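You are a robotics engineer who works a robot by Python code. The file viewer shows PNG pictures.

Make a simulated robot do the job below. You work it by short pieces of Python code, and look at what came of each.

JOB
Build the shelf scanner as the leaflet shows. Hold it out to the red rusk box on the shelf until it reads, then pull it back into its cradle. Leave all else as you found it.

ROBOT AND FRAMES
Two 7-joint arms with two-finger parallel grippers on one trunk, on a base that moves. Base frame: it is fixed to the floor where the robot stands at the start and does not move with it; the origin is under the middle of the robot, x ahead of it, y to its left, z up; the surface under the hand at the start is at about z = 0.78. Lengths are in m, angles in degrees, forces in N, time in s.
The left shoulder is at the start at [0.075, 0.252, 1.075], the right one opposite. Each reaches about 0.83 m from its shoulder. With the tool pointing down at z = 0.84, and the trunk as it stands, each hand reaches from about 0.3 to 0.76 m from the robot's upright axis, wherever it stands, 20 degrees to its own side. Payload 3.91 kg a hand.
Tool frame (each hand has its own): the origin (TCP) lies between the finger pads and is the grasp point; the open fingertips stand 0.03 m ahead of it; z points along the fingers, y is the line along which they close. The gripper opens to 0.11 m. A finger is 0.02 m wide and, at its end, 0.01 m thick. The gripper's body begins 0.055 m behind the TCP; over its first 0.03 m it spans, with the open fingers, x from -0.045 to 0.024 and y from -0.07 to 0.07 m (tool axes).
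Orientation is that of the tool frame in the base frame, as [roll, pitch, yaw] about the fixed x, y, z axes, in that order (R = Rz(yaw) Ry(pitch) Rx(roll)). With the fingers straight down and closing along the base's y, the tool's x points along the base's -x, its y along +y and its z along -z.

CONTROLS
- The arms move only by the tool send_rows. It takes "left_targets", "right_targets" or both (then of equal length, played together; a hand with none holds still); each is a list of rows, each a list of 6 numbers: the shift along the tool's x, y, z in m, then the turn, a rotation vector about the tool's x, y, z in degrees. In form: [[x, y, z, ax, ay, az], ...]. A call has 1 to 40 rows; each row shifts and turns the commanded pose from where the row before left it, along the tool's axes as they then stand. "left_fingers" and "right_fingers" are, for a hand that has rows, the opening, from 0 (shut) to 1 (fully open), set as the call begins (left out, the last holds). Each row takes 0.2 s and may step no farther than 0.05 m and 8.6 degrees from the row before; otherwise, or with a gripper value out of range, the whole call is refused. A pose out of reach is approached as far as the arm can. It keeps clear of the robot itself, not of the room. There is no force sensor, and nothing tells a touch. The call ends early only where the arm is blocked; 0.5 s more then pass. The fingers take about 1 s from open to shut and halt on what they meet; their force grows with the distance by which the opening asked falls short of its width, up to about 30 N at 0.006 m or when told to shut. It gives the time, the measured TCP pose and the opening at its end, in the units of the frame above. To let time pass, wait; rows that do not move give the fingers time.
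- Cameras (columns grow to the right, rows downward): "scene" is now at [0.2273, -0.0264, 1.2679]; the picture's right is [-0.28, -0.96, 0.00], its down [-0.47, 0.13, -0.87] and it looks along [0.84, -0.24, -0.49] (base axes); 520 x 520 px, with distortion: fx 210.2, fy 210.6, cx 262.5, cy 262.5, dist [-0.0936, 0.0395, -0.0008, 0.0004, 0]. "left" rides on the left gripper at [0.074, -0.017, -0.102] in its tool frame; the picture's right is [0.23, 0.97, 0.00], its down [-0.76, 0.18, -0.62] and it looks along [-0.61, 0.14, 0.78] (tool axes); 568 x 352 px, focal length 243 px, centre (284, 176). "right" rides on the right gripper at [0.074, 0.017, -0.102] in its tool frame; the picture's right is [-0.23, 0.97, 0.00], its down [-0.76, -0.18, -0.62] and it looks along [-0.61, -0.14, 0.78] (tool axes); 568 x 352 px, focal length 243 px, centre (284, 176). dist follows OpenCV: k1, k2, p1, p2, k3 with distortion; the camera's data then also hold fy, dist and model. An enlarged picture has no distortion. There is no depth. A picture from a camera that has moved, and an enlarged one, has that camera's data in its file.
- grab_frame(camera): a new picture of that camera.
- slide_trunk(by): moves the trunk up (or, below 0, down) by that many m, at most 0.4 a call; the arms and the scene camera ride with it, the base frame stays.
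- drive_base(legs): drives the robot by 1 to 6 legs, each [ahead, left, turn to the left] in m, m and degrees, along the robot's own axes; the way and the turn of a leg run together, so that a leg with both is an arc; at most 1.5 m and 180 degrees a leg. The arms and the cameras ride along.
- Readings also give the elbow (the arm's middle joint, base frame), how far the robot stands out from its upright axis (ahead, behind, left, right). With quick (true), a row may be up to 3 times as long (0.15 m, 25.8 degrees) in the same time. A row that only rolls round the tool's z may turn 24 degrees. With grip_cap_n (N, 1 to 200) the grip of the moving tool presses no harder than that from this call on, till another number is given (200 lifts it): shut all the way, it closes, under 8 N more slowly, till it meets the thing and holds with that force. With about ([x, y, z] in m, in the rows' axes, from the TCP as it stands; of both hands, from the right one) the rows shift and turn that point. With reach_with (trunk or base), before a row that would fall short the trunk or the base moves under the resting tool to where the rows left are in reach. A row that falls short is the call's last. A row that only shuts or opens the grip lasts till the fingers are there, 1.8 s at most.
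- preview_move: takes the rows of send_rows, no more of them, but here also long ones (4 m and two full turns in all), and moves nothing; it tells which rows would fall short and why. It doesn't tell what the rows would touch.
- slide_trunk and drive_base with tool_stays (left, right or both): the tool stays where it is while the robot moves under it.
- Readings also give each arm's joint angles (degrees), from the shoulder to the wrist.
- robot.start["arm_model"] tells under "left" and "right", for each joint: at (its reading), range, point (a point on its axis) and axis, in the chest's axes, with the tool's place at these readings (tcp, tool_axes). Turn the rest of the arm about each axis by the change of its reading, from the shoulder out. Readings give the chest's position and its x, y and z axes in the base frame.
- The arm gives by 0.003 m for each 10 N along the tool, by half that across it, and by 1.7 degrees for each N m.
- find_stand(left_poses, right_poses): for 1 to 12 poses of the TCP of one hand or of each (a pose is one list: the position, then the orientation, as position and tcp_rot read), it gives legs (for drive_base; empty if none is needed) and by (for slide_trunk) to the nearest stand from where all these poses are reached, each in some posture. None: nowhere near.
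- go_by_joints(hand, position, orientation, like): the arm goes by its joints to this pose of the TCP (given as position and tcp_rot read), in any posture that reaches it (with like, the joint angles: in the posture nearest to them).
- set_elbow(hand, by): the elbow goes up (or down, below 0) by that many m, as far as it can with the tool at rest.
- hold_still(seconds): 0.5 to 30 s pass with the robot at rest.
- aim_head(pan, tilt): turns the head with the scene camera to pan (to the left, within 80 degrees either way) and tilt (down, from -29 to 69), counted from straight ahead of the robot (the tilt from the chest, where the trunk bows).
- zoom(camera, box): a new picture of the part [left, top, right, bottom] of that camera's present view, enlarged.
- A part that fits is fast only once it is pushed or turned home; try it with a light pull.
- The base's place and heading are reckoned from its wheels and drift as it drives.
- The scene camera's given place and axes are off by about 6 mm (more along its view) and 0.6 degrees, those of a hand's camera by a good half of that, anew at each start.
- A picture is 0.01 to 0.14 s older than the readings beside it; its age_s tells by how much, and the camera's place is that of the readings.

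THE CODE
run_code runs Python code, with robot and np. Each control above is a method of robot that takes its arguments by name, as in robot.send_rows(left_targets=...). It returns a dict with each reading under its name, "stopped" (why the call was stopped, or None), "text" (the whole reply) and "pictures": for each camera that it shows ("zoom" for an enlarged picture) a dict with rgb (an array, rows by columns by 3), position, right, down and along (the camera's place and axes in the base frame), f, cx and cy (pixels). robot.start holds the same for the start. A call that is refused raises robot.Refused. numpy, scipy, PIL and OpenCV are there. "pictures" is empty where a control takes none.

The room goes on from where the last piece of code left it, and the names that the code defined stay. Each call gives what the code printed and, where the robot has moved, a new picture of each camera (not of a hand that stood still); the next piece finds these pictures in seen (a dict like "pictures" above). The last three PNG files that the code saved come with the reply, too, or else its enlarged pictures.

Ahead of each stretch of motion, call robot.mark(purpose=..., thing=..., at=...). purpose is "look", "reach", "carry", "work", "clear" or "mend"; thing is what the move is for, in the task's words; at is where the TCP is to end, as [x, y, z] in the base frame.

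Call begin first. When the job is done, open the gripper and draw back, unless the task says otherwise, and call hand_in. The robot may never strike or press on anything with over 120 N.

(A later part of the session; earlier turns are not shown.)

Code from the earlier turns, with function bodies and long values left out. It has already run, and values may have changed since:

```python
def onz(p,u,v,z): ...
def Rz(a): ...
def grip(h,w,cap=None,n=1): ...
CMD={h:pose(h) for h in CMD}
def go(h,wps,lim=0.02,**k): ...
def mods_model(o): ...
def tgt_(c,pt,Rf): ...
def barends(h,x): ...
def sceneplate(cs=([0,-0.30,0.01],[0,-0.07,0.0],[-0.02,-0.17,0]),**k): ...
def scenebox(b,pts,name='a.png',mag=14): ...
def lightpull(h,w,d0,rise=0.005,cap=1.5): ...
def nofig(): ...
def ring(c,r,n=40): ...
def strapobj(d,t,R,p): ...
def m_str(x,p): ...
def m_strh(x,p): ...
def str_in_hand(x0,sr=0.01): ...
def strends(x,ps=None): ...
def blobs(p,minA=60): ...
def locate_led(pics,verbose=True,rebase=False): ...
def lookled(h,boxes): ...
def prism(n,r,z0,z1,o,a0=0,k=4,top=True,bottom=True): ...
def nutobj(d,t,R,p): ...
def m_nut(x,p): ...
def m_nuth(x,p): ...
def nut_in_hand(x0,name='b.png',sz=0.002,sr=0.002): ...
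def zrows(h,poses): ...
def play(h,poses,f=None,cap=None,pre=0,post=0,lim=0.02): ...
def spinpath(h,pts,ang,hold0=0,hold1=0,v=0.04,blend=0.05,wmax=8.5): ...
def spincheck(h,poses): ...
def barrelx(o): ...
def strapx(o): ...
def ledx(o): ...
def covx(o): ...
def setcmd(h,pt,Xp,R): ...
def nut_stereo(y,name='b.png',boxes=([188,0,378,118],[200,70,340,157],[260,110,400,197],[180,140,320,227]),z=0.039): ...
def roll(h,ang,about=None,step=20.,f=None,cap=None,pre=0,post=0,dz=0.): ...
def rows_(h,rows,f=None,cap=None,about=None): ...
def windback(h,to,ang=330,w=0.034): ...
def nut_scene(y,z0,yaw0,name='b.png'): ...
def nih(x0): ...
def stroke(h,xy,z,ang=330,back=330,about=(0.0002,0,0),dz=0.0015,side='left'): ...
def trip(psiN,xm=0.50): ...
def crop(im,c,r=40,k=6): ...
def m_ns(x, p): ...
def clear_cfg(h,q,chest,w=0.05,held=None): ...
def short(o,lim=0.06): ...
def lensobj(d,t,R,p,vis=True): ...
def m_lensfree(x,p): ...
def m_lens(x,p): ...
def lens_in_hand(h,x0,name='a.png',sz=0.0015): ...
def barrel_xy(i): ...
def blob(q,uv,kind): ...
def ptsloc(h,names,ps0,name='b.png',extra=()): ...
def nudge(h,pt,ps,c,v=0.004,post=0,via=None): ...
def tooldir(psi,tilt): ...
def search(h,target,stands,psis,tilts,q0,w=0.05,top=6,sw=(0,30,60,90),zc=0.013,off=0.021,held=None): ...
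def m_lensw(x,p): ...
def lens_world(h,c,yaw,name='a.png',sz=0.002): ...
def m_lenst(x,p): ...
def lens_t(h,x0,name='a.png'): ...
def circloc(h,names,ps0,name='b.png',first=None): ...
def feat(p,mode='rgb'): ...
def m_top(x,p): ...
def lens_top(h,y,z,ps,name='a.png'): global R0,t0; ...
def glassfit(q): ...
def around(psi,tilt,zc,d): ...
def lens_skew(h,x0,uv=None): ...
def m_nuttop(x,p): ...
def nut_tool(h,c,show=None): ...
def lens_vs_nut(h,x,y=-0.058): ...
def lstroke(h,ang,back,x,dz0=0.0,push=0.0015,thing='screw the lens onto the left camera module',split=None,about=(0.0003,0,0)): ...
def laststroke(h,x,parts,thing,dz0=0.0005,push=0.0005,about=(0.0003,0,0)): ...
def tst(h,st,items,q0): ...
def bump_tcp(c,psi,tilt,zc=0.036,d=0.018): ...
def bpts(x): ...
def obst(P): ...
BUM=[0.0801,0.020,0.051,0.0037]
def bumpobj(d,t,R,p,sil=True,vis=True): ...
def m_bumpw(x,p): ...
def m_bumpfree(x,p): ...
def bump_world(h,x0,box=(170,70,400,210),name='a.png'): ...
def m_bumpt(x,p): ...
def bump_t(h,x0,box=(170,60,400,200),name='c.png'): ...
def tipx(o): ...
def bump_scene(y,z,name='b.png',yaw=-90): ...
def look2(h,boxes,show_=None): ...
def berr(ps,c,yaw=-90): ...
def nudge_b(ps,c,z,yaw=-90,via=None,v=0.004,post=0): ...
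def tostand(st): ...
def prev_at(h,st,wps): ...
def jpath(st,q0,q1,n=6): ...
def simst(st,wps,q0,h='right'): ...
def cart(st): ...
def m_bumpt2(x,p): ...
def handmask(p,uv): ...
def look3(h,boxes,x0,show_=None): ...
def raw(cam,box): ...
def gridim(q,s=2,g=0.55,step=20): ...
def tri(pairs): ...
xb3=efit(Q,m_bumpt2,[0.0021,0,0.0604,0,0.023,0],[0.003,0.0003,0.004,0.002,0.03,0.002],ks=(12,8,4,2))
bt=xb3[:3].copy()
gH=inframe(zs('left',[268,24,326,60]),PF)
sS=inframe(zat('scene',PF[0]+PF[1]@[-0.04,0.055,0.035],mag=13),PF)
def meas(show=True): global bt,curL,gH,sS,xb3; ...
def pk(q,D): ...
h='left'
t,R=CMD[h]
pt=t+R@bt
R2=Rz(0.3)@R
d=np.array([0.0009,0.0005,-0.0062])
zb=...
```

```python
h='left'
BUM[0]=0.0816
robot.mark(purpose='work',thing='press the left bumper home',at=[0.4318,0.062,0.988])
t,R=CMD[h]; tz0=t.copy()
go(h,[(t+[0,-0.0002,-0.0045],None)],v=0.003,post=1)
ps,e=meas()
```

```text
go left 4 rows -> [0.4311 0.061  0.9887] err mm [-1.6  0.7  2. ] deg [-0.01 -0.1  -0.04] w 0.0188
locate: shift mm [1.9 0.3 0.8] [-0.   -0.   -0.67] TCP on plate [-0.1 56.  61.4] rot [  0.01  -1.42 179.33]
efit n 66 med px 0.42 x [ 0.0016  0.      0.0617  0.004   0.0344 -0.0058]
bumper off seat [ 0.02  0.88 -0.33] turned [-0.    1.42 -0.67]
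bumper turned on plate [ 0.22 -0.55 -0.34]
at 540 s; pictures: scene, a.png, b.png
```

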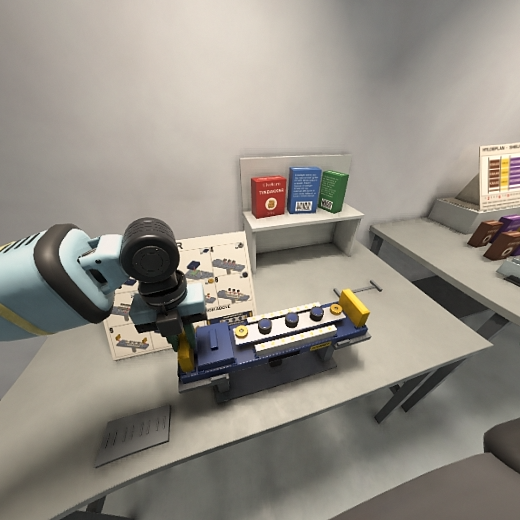

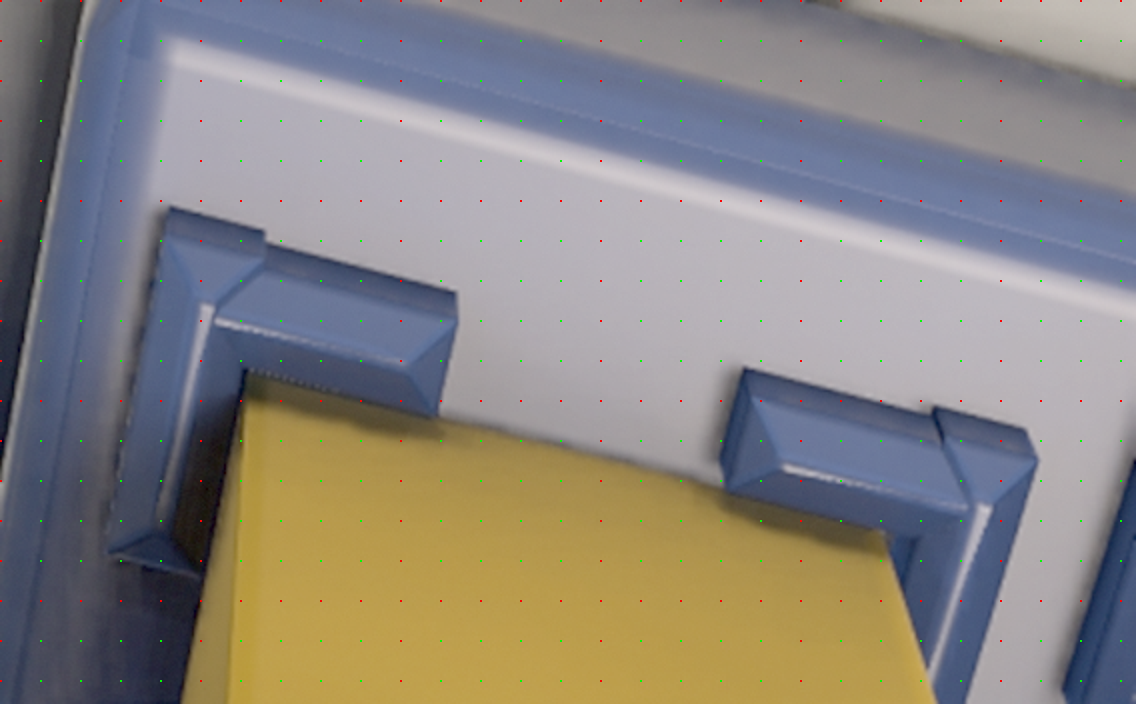

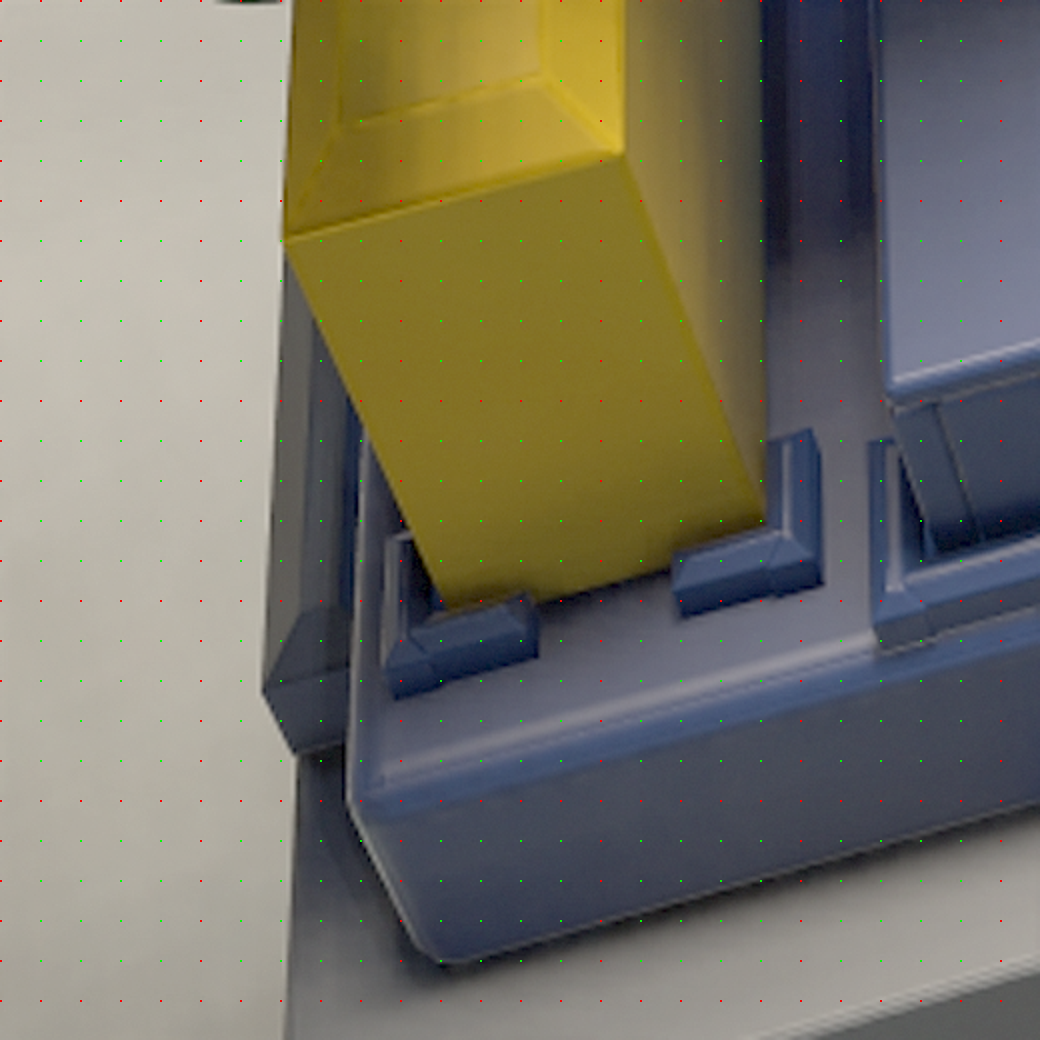

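```python
h='left'
t,R=CMD[h]
go(h,[(t+[0.0003,0,-0.0115],None)],v=0.004,post=4)
ps,e=meas()
```

```text
go left 9 rows -> [0.4311 0.061  0.9882] err mm [-1.9  0.7 13. ] deg [-0.1  -0.4  -0.04] w 0.0188
locate: shift mm [1.9 0.4 0.9] [-0.   -0.   -0.44] TCP on plate [-0.1 55.8 60.9] rot [  0.13  -1.07 179.59]
efit n 64 med px 0.43 x [ 0.0012 -0.0001  0.0614  0.0083  0.025  -0.0058]
bumper off seat [-0.08  0.66 -0.43] turned [-0.13  1.07 -0.4 ]
bumper turned on plate [ 0.35 -0.36 -0.08]
at 542 s; pictures: scene, a.png, b.png
```

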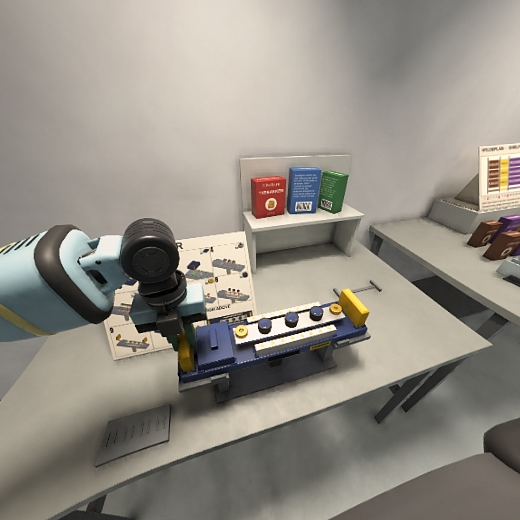

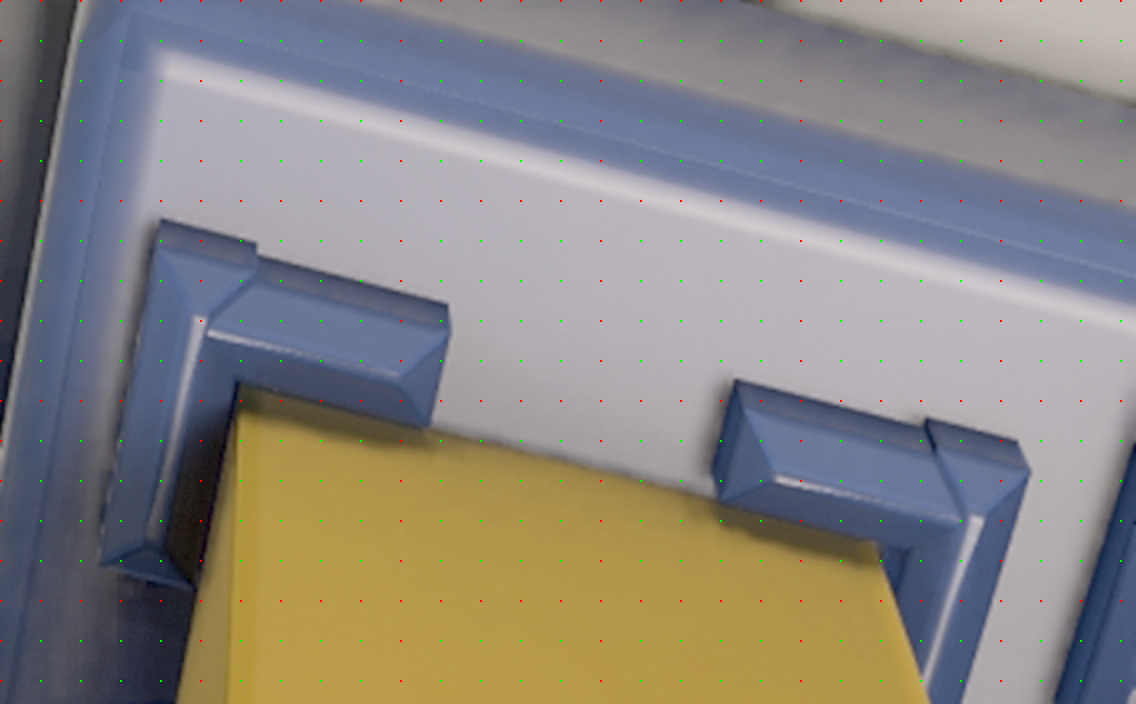

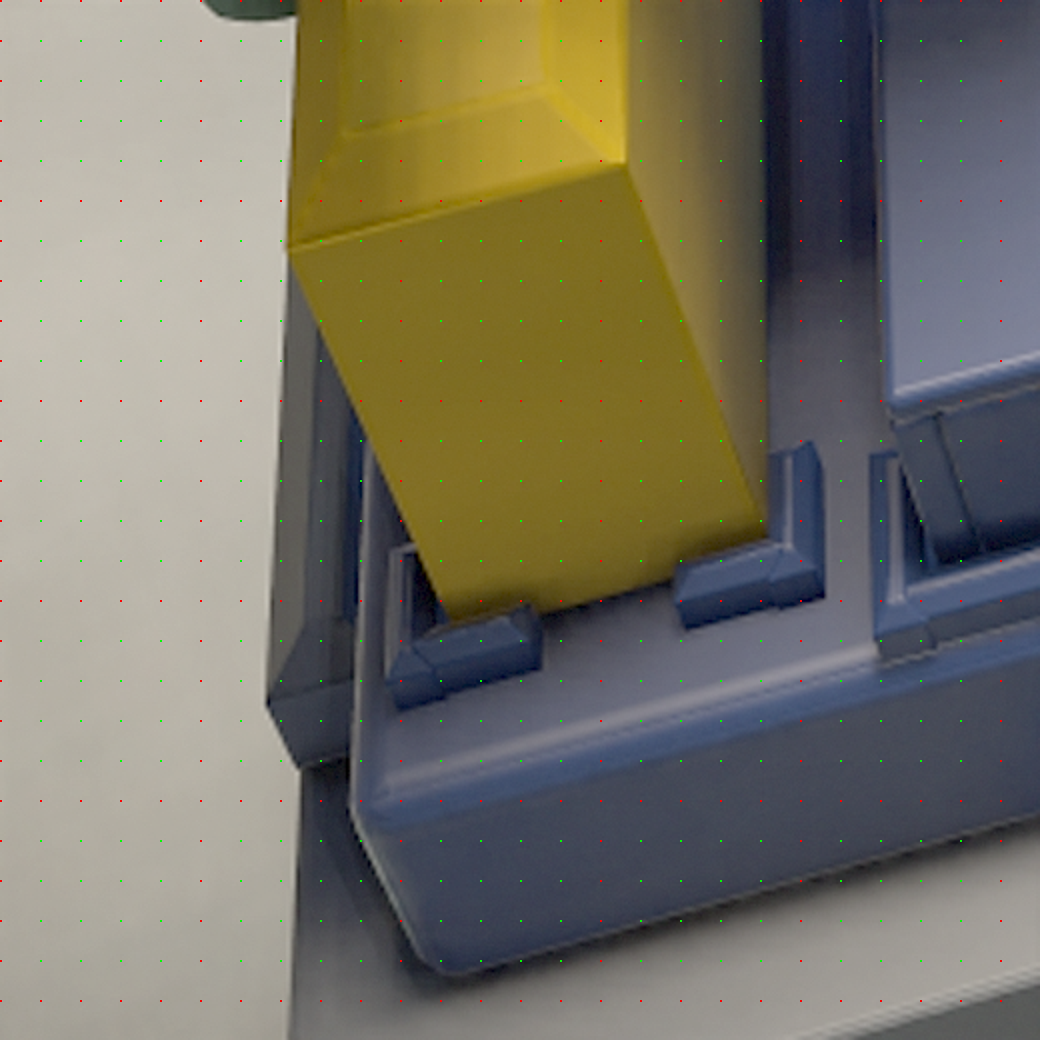

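```python
h='left'
robot.mark(purpose='work',thing='try the left bumper with a light pull',at=[0.4315,0.061,0.9935])
t,R=CMD[h]
go(h,[(t+[-0.0003,0,0.0115],None)],v=0.006)
t,R=CMD[h]
go(h,[(t+[0,0,0.0065],None)],v=0.001,cap=1.0,f=0.015,pre=4)
ps,e=meas()
```

```text
go left 4 rows -> [0.4312 0.0611 0.9882] err mm [-1.5  0.8  1.5] deg [-0.1  -0.4  -0.04] w 0.0188
go left 12 rows -> [0.4317 0.0616 0.9916] err mm [-1.   1.3 -1.6] deg [0.19 0.   0.05] w 0.02
locate: shift mm [2.2 0.3 0.8] [-0.    0.   -1.08] TCP on plate [ 0.7 56.2 64.3] rot [ -0.17  -1.4  179.  ]
efit n 63 med px 0.37 x [ 0.0013  0.      0.0641  0.0051  0.0339 -0.0047]
bumper off seat [0.4  1.31 0.22] turned [ 0.18  1.4  -1.  ]
bumper turned on plate [ 0.46 -0.55 -0.74]
at 546 s; pictures: scene, a.png, b.png
```

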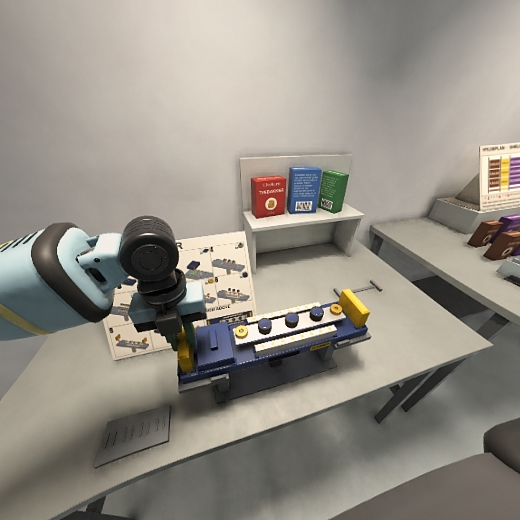

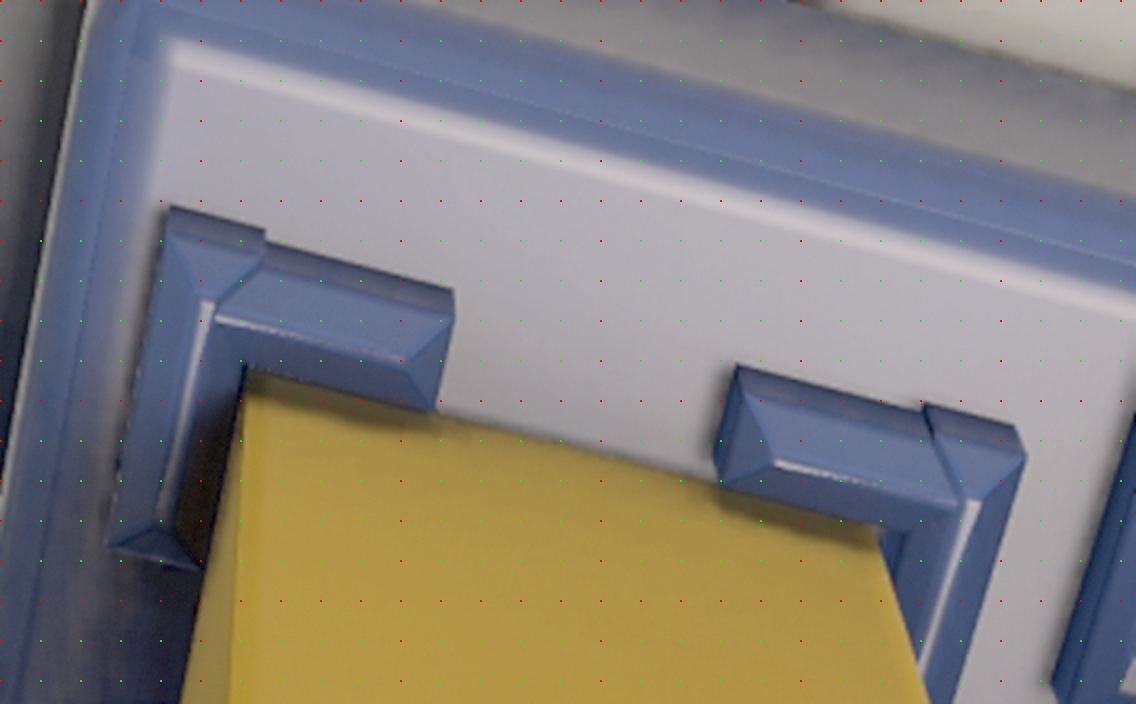

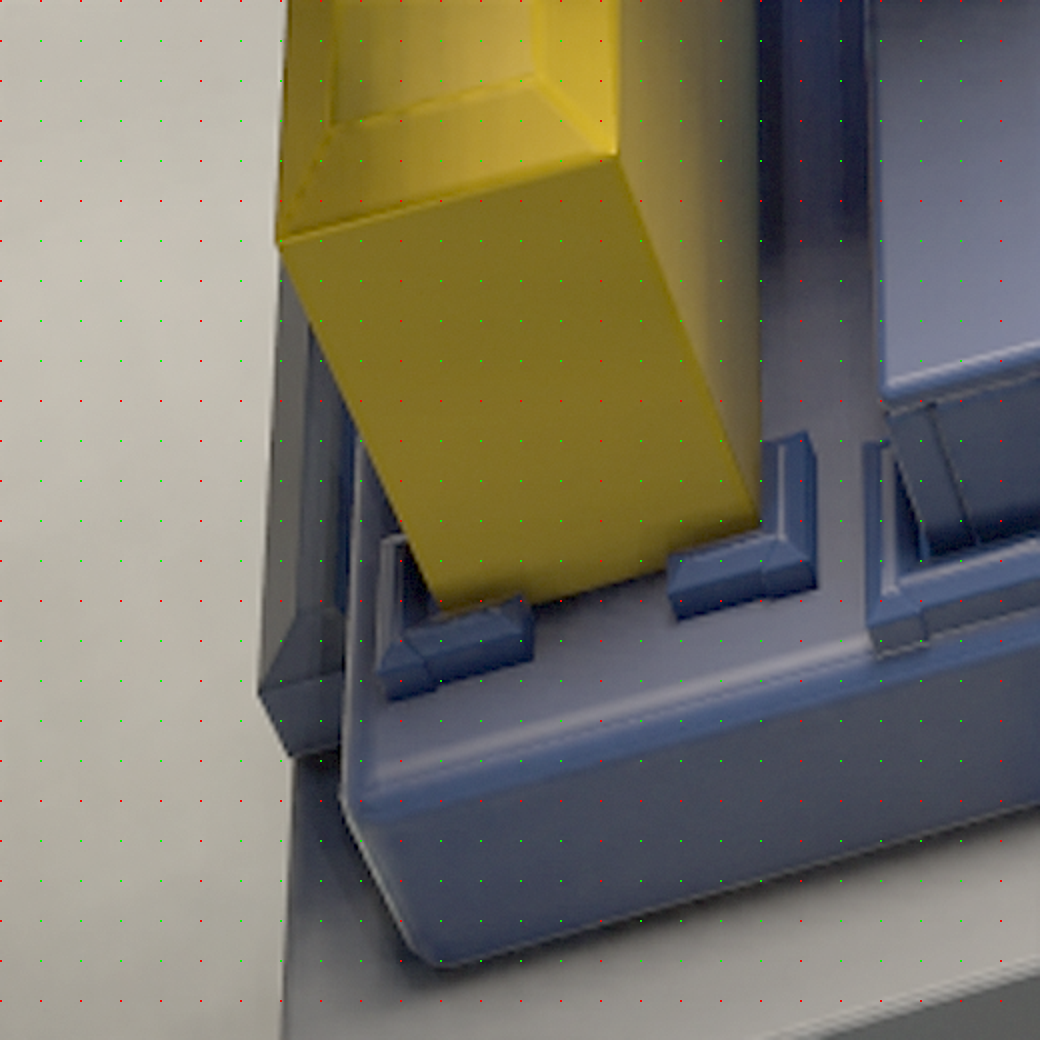

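```python
h='left'
robot.mark(purpose='work',thing='try the left bumper with a light pull',at=[0.4317,0.0616,0.9956])
t,R=CMD[h]
go(h,[(t+[0,0,0.004],None)],v=0.001,cap=1.5,f=0.015,pre=2)
ps,e=meas()
```

```text
go left 8 rows -> [0.4324 0.0601 0.9977] err mm [-0.3 -0.2  0.5] deg [ 0.19 -0.1  -0.05] w 0.0199
locate: shift mm [0.6 1.  0.9] [-0.   -0.   -0.99] TCP on plate [-0.1 56.  69.9] rot [ -0.22  -1.31 179.05]
efit n 60 med px 0.51 x [ 0.0003  0.0001  0.0681  0.0046  0.0293 -0.0047]
bumper off seat [-1.41  1.11  1.78] turned [ 0.23  1.31 -0.95]
bumper turned on plate [ 0.49 -0.37 -0.69]
at 548 s; pictures: scene, left, a.png, b.png
```

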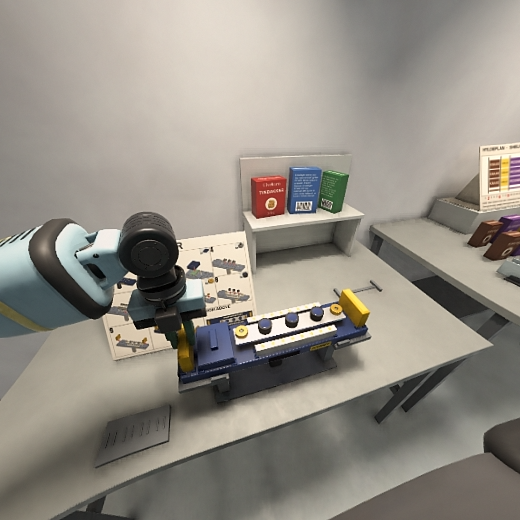

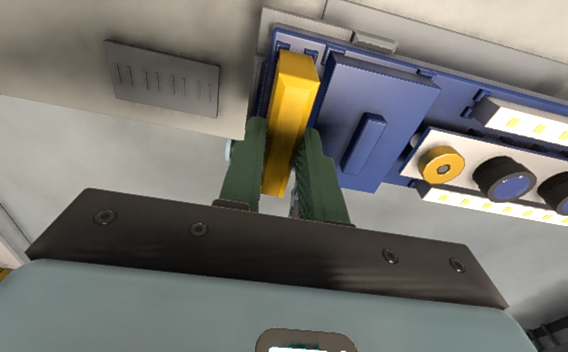

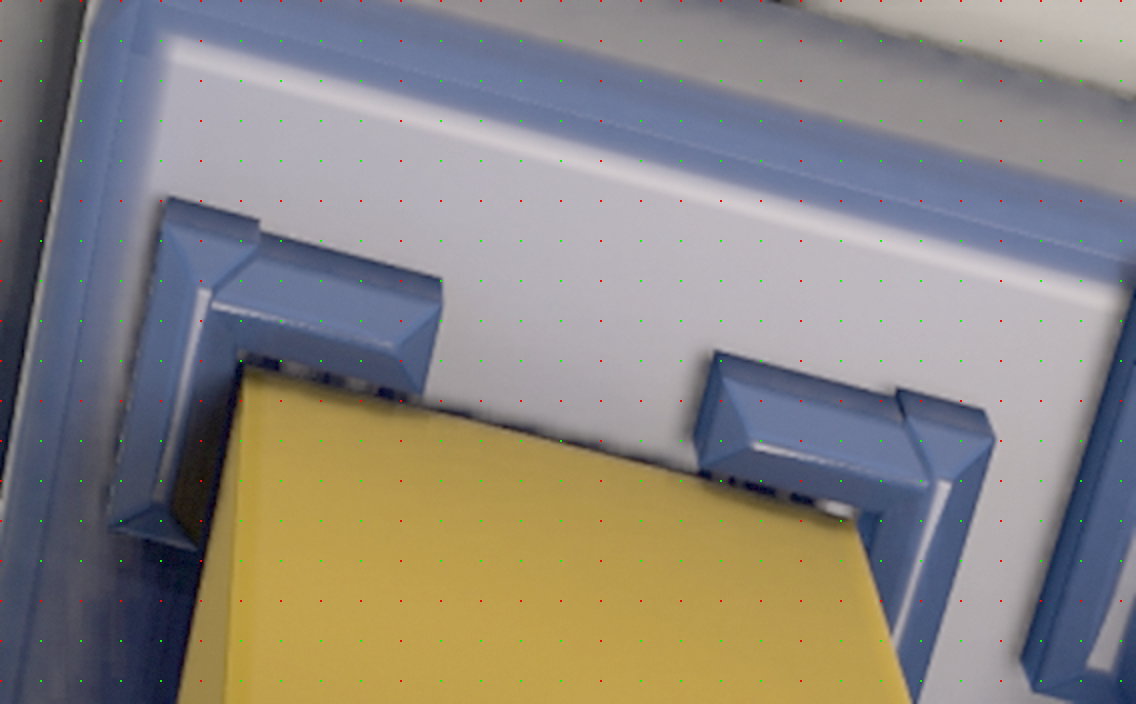

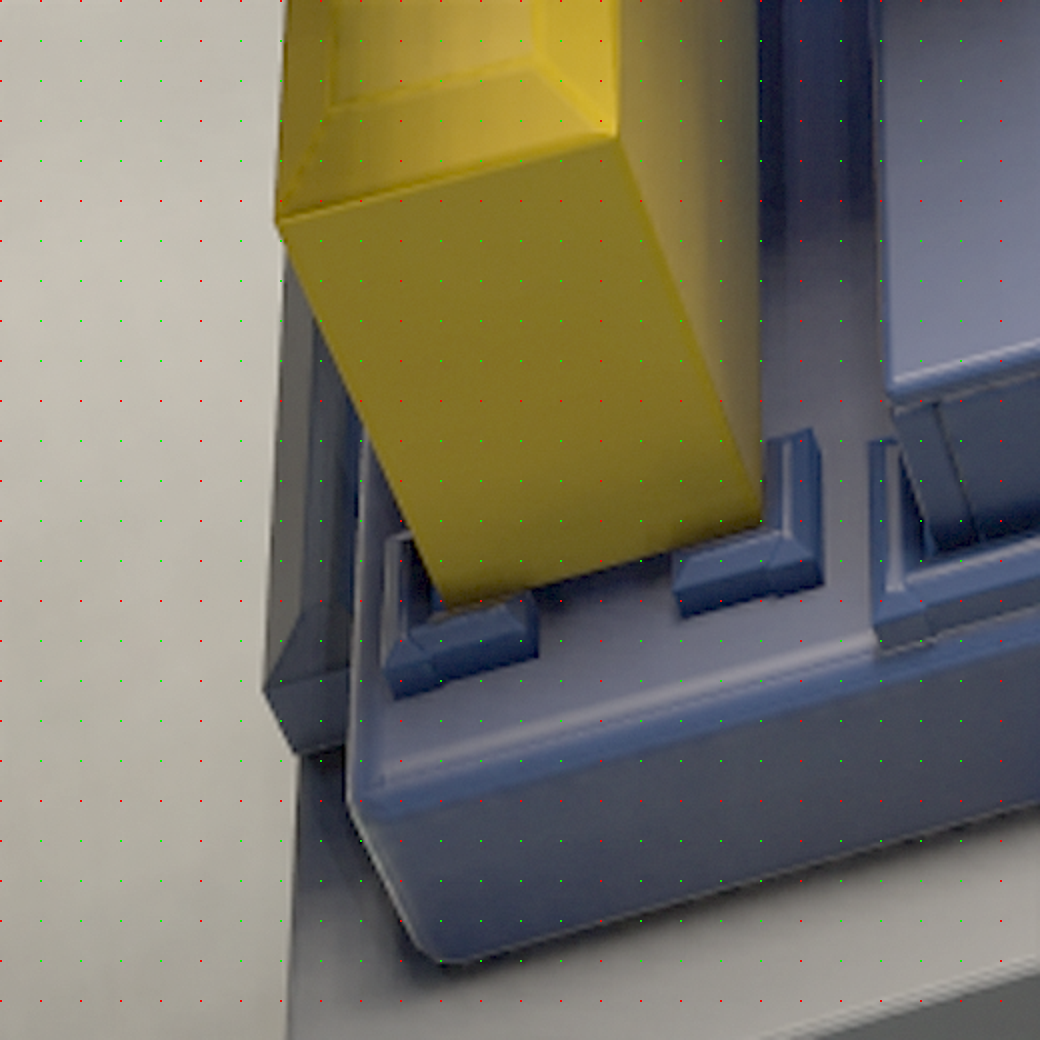

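```python
h='left'
robot.mark(purpose='mend',thing='left bumper: lift it out again with the lightest grip',at=[0.4324,0.0601,1.004])
z0=xb3[2]
grip(h,0,cap=200)
t,R=CMD[h]
go(h,[(t+[0,0,0.0065],None)],v=0.001,cap=1.0,f=0.015,pre=4)
ps,e=meas(); print('slid',(xb3[2]-z0)*1000)
```

```text
grip left 0.0189 [0.4324, 0.0603, 0.9974] None
go left 12 rows -> [0.4321 0.0608 1.0037] err mm [-0.6  0.5  0. ] deg [ 0.19 -0.1  -0.05] w 0.02
locate: shift mm [1.9 0.5 0.3] [-0.   0.  -0.9] TCP on plate [ 0.7 55.9 76. ] rot [ -0.21  -1.3  179.12]
efit n 62 med px 0.41 x [ 0.0004  0.0003  0.0681  0.0016  0.0298 -0.0042]
bumper off seat [-0.42  0.8   7.89] turned [ 0.22  1.3  -0.89]
bumper turned on plate [ 0.31 -0.41 -0.65]
slid -0.06071790691197787
at 551 s; pictures: scene, left, a.png, b.png
```

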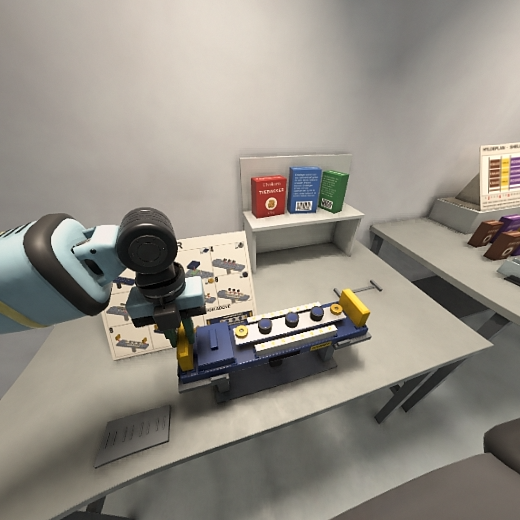

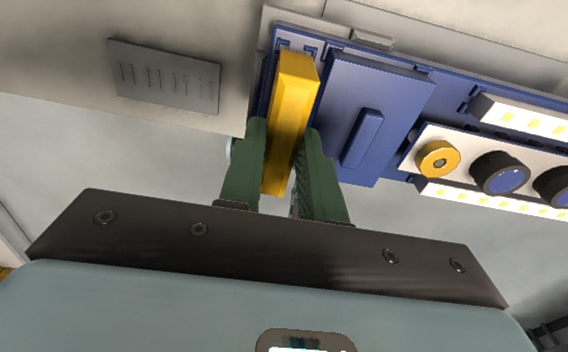

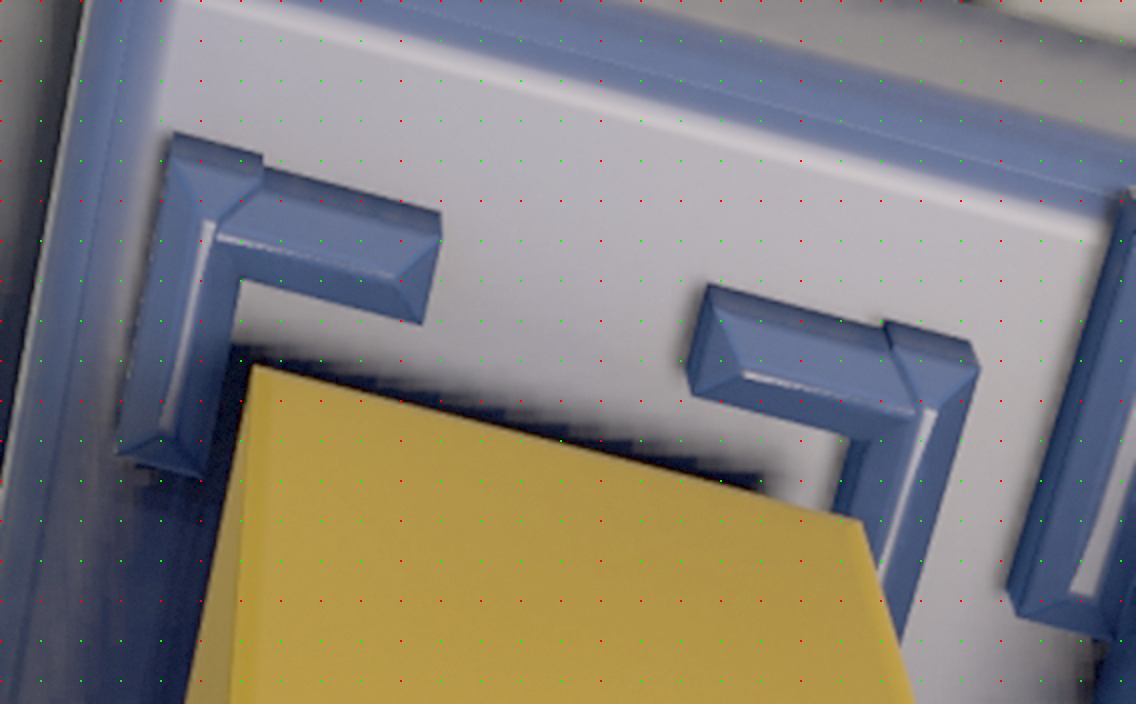

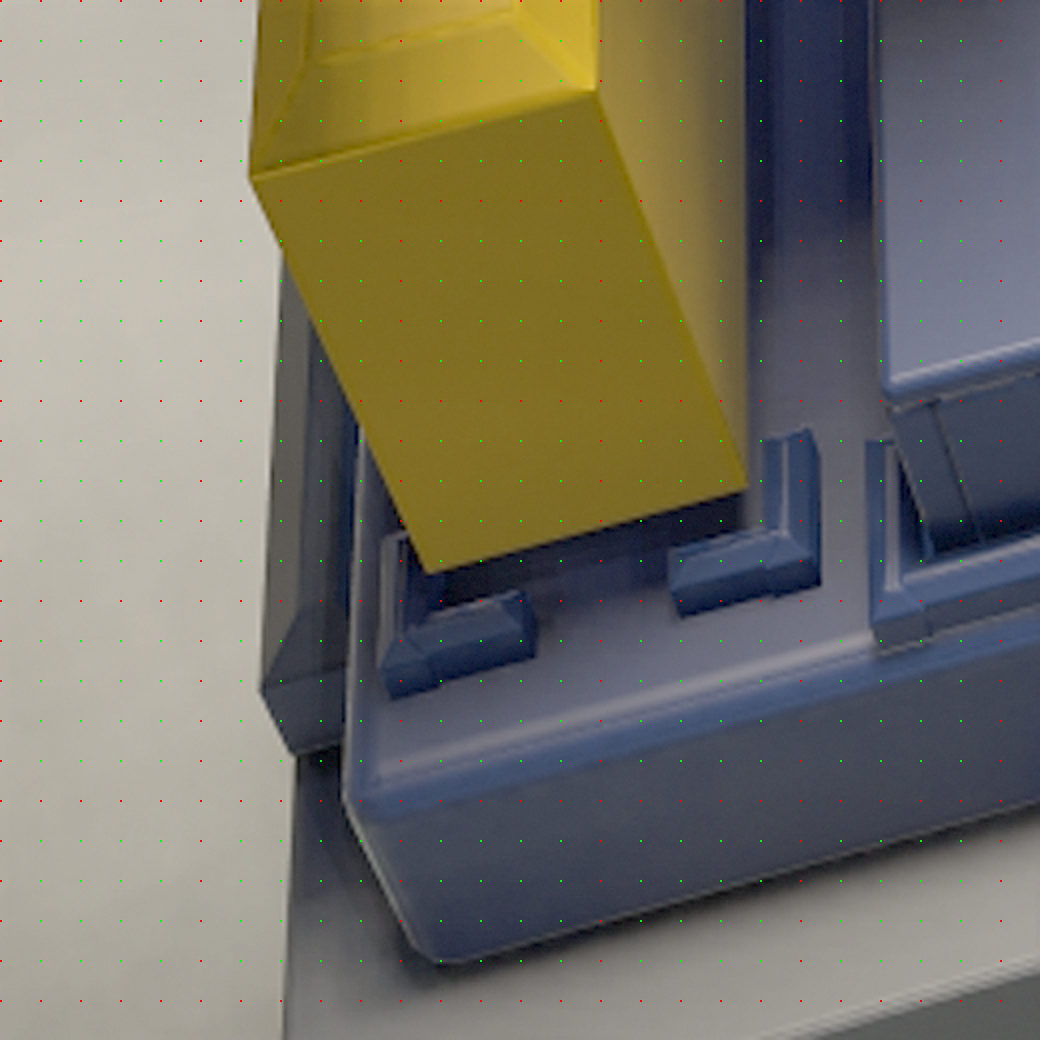

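```python
h='left'
robot.mark(purpose='work',thing='press the left bumper home',at=[0.4315,0.061,0.9955])
z0=xb3[2]; t,R=CMD[h]
go(h,[(t+[0,0,-0.007],None),(t+[0.0002,0,-0.0175],None)],v=0.004,blend=0.001,f=0,cap=200,pre=1,post=1)
ps,e=meas(); print('slid',(xb3[2]-z0)*1000)
```

```text
go left 8 rows -> [0.4322 0.0612 0.9945] err mm [-0.7  0.9  8.3] deg [ 0.2  -0.3  -0.05] w 0.019
locate: shift mm [ 2.1 -0.   0.5] [-0.  -0.  -0.1] TCP on plate [ 1.6 55.4 67.6] rot [ -0.21  -1.16 179.94]
efit n 58 med px 0.43 x [ 0.0004  0.0001  0.068   0.0032  0.03   -0.0032]
bumper off seat [ 0.64  0.46 -0.42] turned [ 0.21  1.16 -0.07]
bumper turned on plate [ 0.39 -0.56  0.12]
slid -0.0821424080262867
at 553 s; pictures: scene, left, a.png, b.png
```

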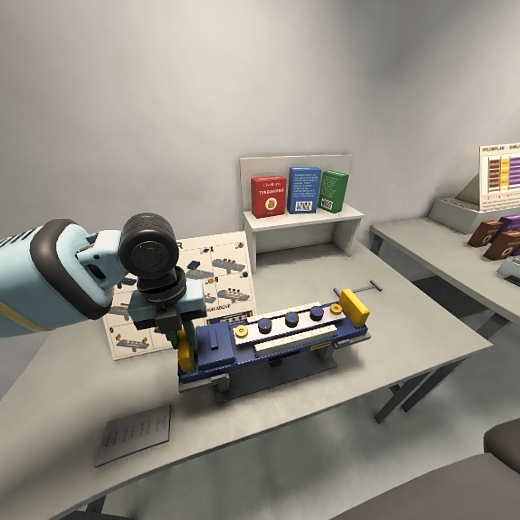

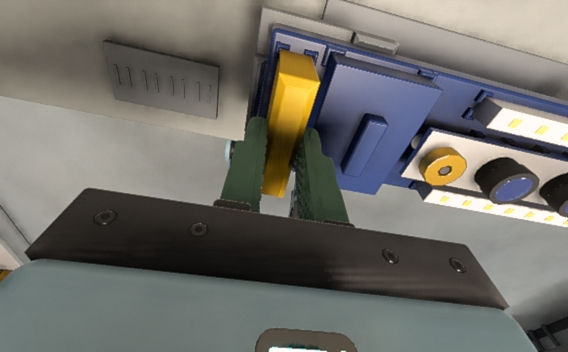

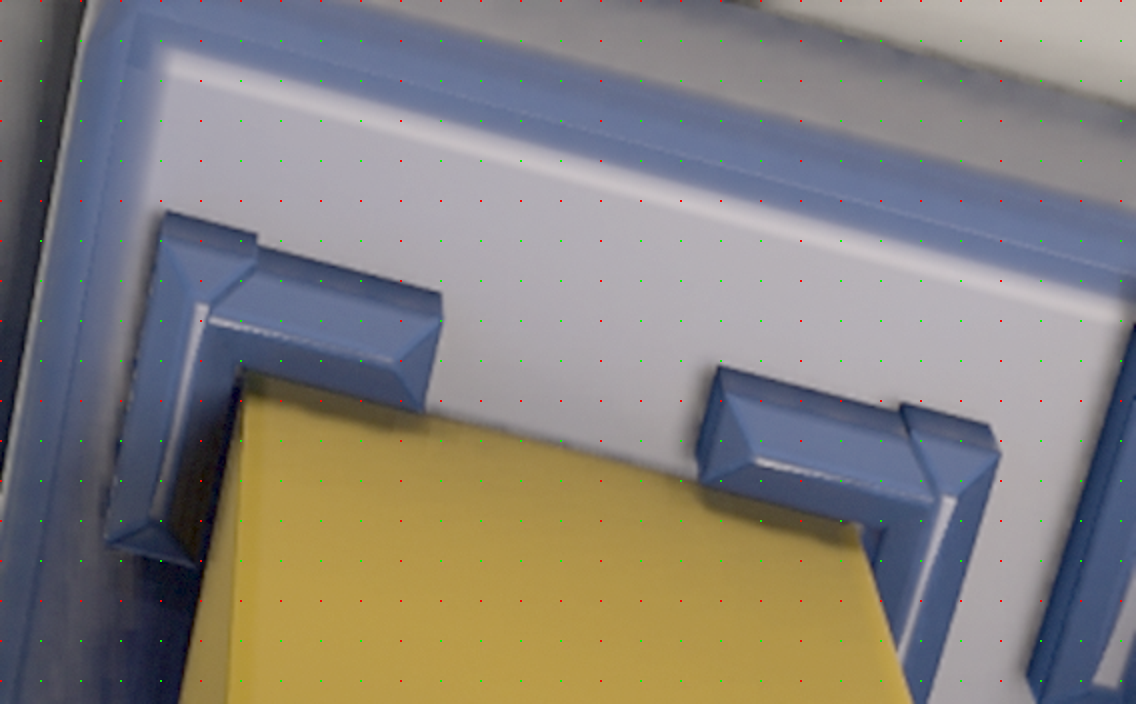

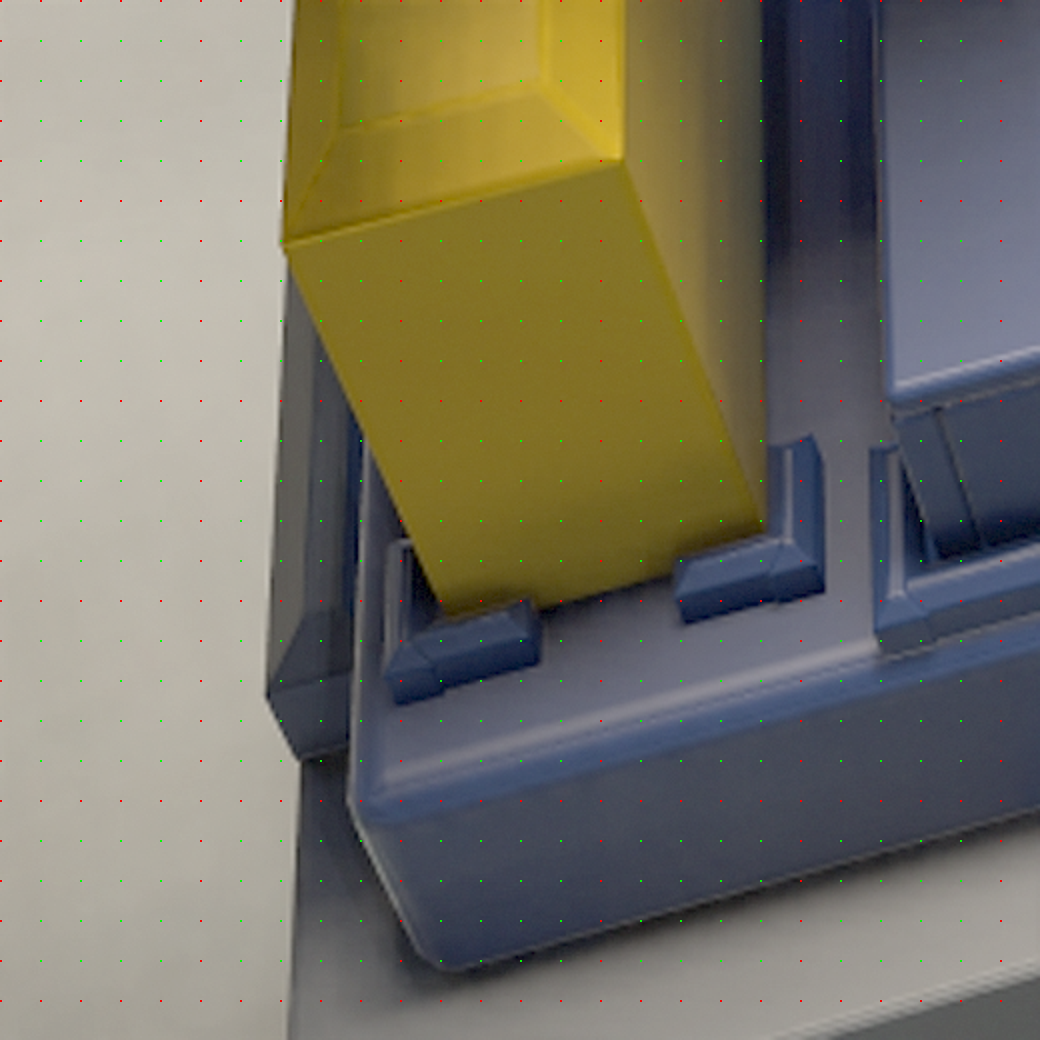

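```python
h='left'
robot.mark(purpose='work',thing='try the left bumper with a light pull',at=[0.432,0.061,0.9975])
z0=xb3[2]; t,R=CMD[h]
go(h,[(t+[0,0,0.0066],None)],v=0.006)
t,R=CMD[h]
go(h,[(t+[0,0,0.006],None)],v=0.001,cap=1.0,f=0.015,pre=4)
ps,e=meas(); print('slid',(xb3[2]-z0)*1000)
```

```text
go left 3 rows -> [0.4322 0.0612 0.9945] err mm [-0.7  0.9  1.7] deg [ 0.2  -0.3  -0.05] w 0.019
go left 12 rows -> [0.4326 0.0623 0.9977] err mm [-0.3  2.  -1.1] deg [ 0.29 -0.1  -0.05] w 0.0198
locate: shift mm [ 2.3 -0.5  0.5] [-0.    0.   -0.05] TCP on plate [ 2.1 55.6 70.2] rot [ -0.23  -1.35 179.95]
efit n 60 med px 0.46 x [ 0.0003  0.0001  0.0682  0.0037  0.0334 -0.0035]
bumper off seat [0.83 0.72 1.94] turned [ 0.23  1.35 -0.06]
bumper turned on plate [ 0.44 -0.57  0.14]
slid 0.22502457891195038
at 556 s; pictures: scene, a.png, b.png
```

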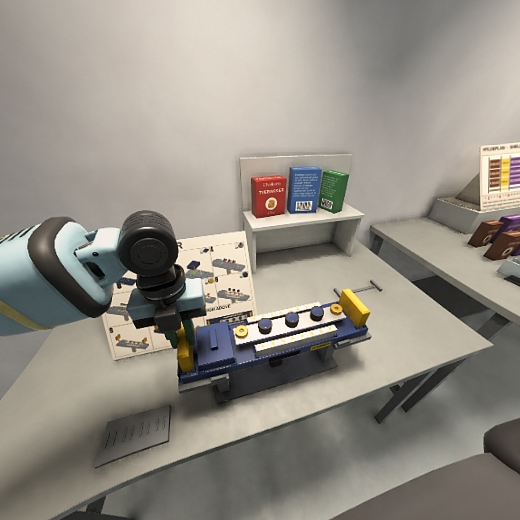

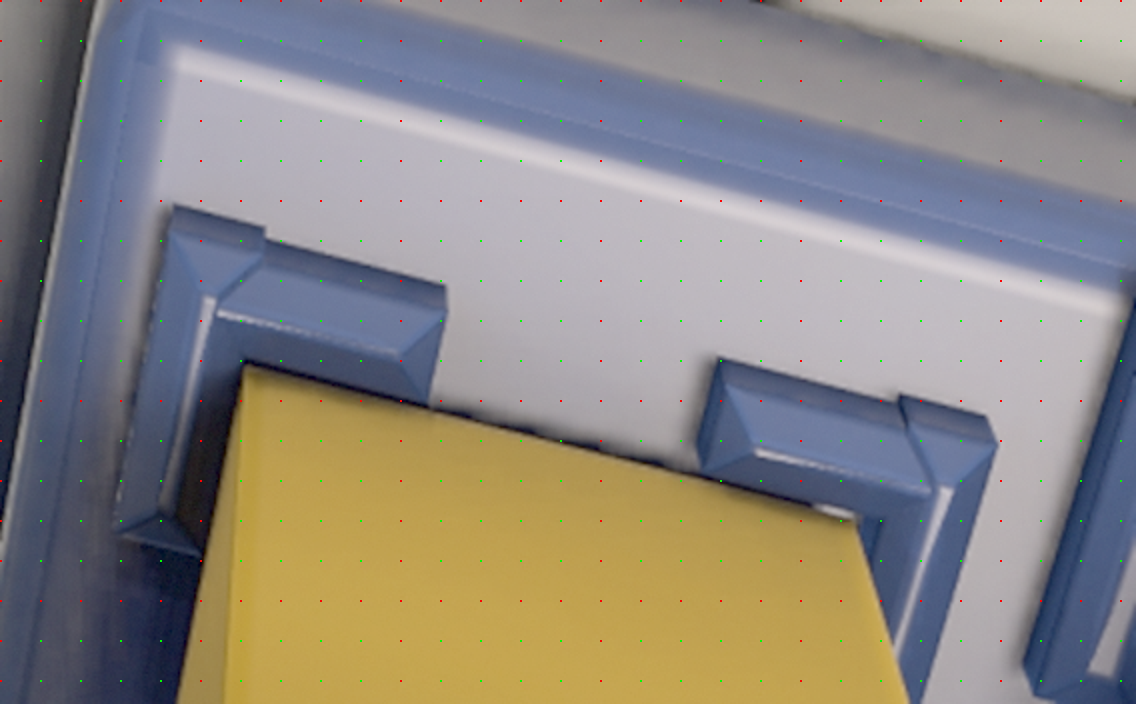

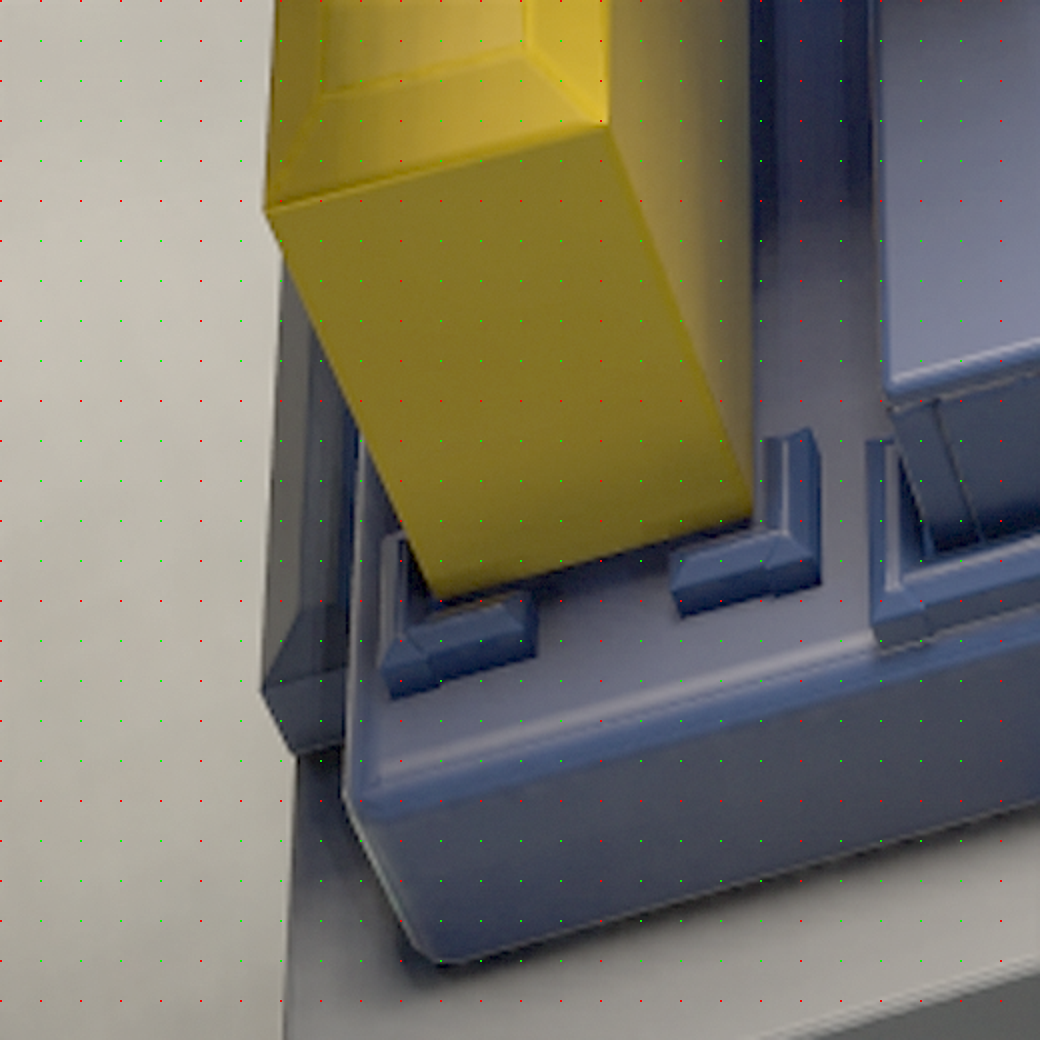

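```python
h='left'
robot.mark(purpose='mend',thing='left bumper: take it out and put it in afresh',at=[0.432,0.061,0.9975])
t,R=CMD[h]
go(h,[(t+[-0.0002,-0.0002,0.036],None)],v=0.015,f=0,cap=200,pre=1)
go(h,[(t+[-0.0002,-0.0002,0.006],None),(t+[-0.0002,-0.0002,0.0],None)],v=0.008,blend=0.001)
ps,e=meas()
```

```text
go left 5 rows -> [0.4328 0.0619 1.0341] err mm [ 0.1  1.8 -0.7] deg [ 0.19  0.   -0.05] w 0.0189
go left 6 rows -> [0.4311 0.0617 0.998 ] err mm [-1.6  1.6 -0.8] deg [ 0.19 -0.1  -0.05] w 0.0189
locate: shift mm [1.  0.6 1.1] [ 0.   -0.   -1.03] TCP on plate [-0.6 56.4 70.3] rot [ -0.19  -1.33 178.99]
efit n 60 med px 0.43 x [ 0.0004  0.      0.0681  0.0038  0.0354 -0.0035]
bumper off seat [-1.77  1.47  2.21] turned [ 0.2   1.33 -1.01]
bumper turned on plate [ 0.4  -0.7  -0.81]
at 559 s; pictures: scene, a.png, b.png
```

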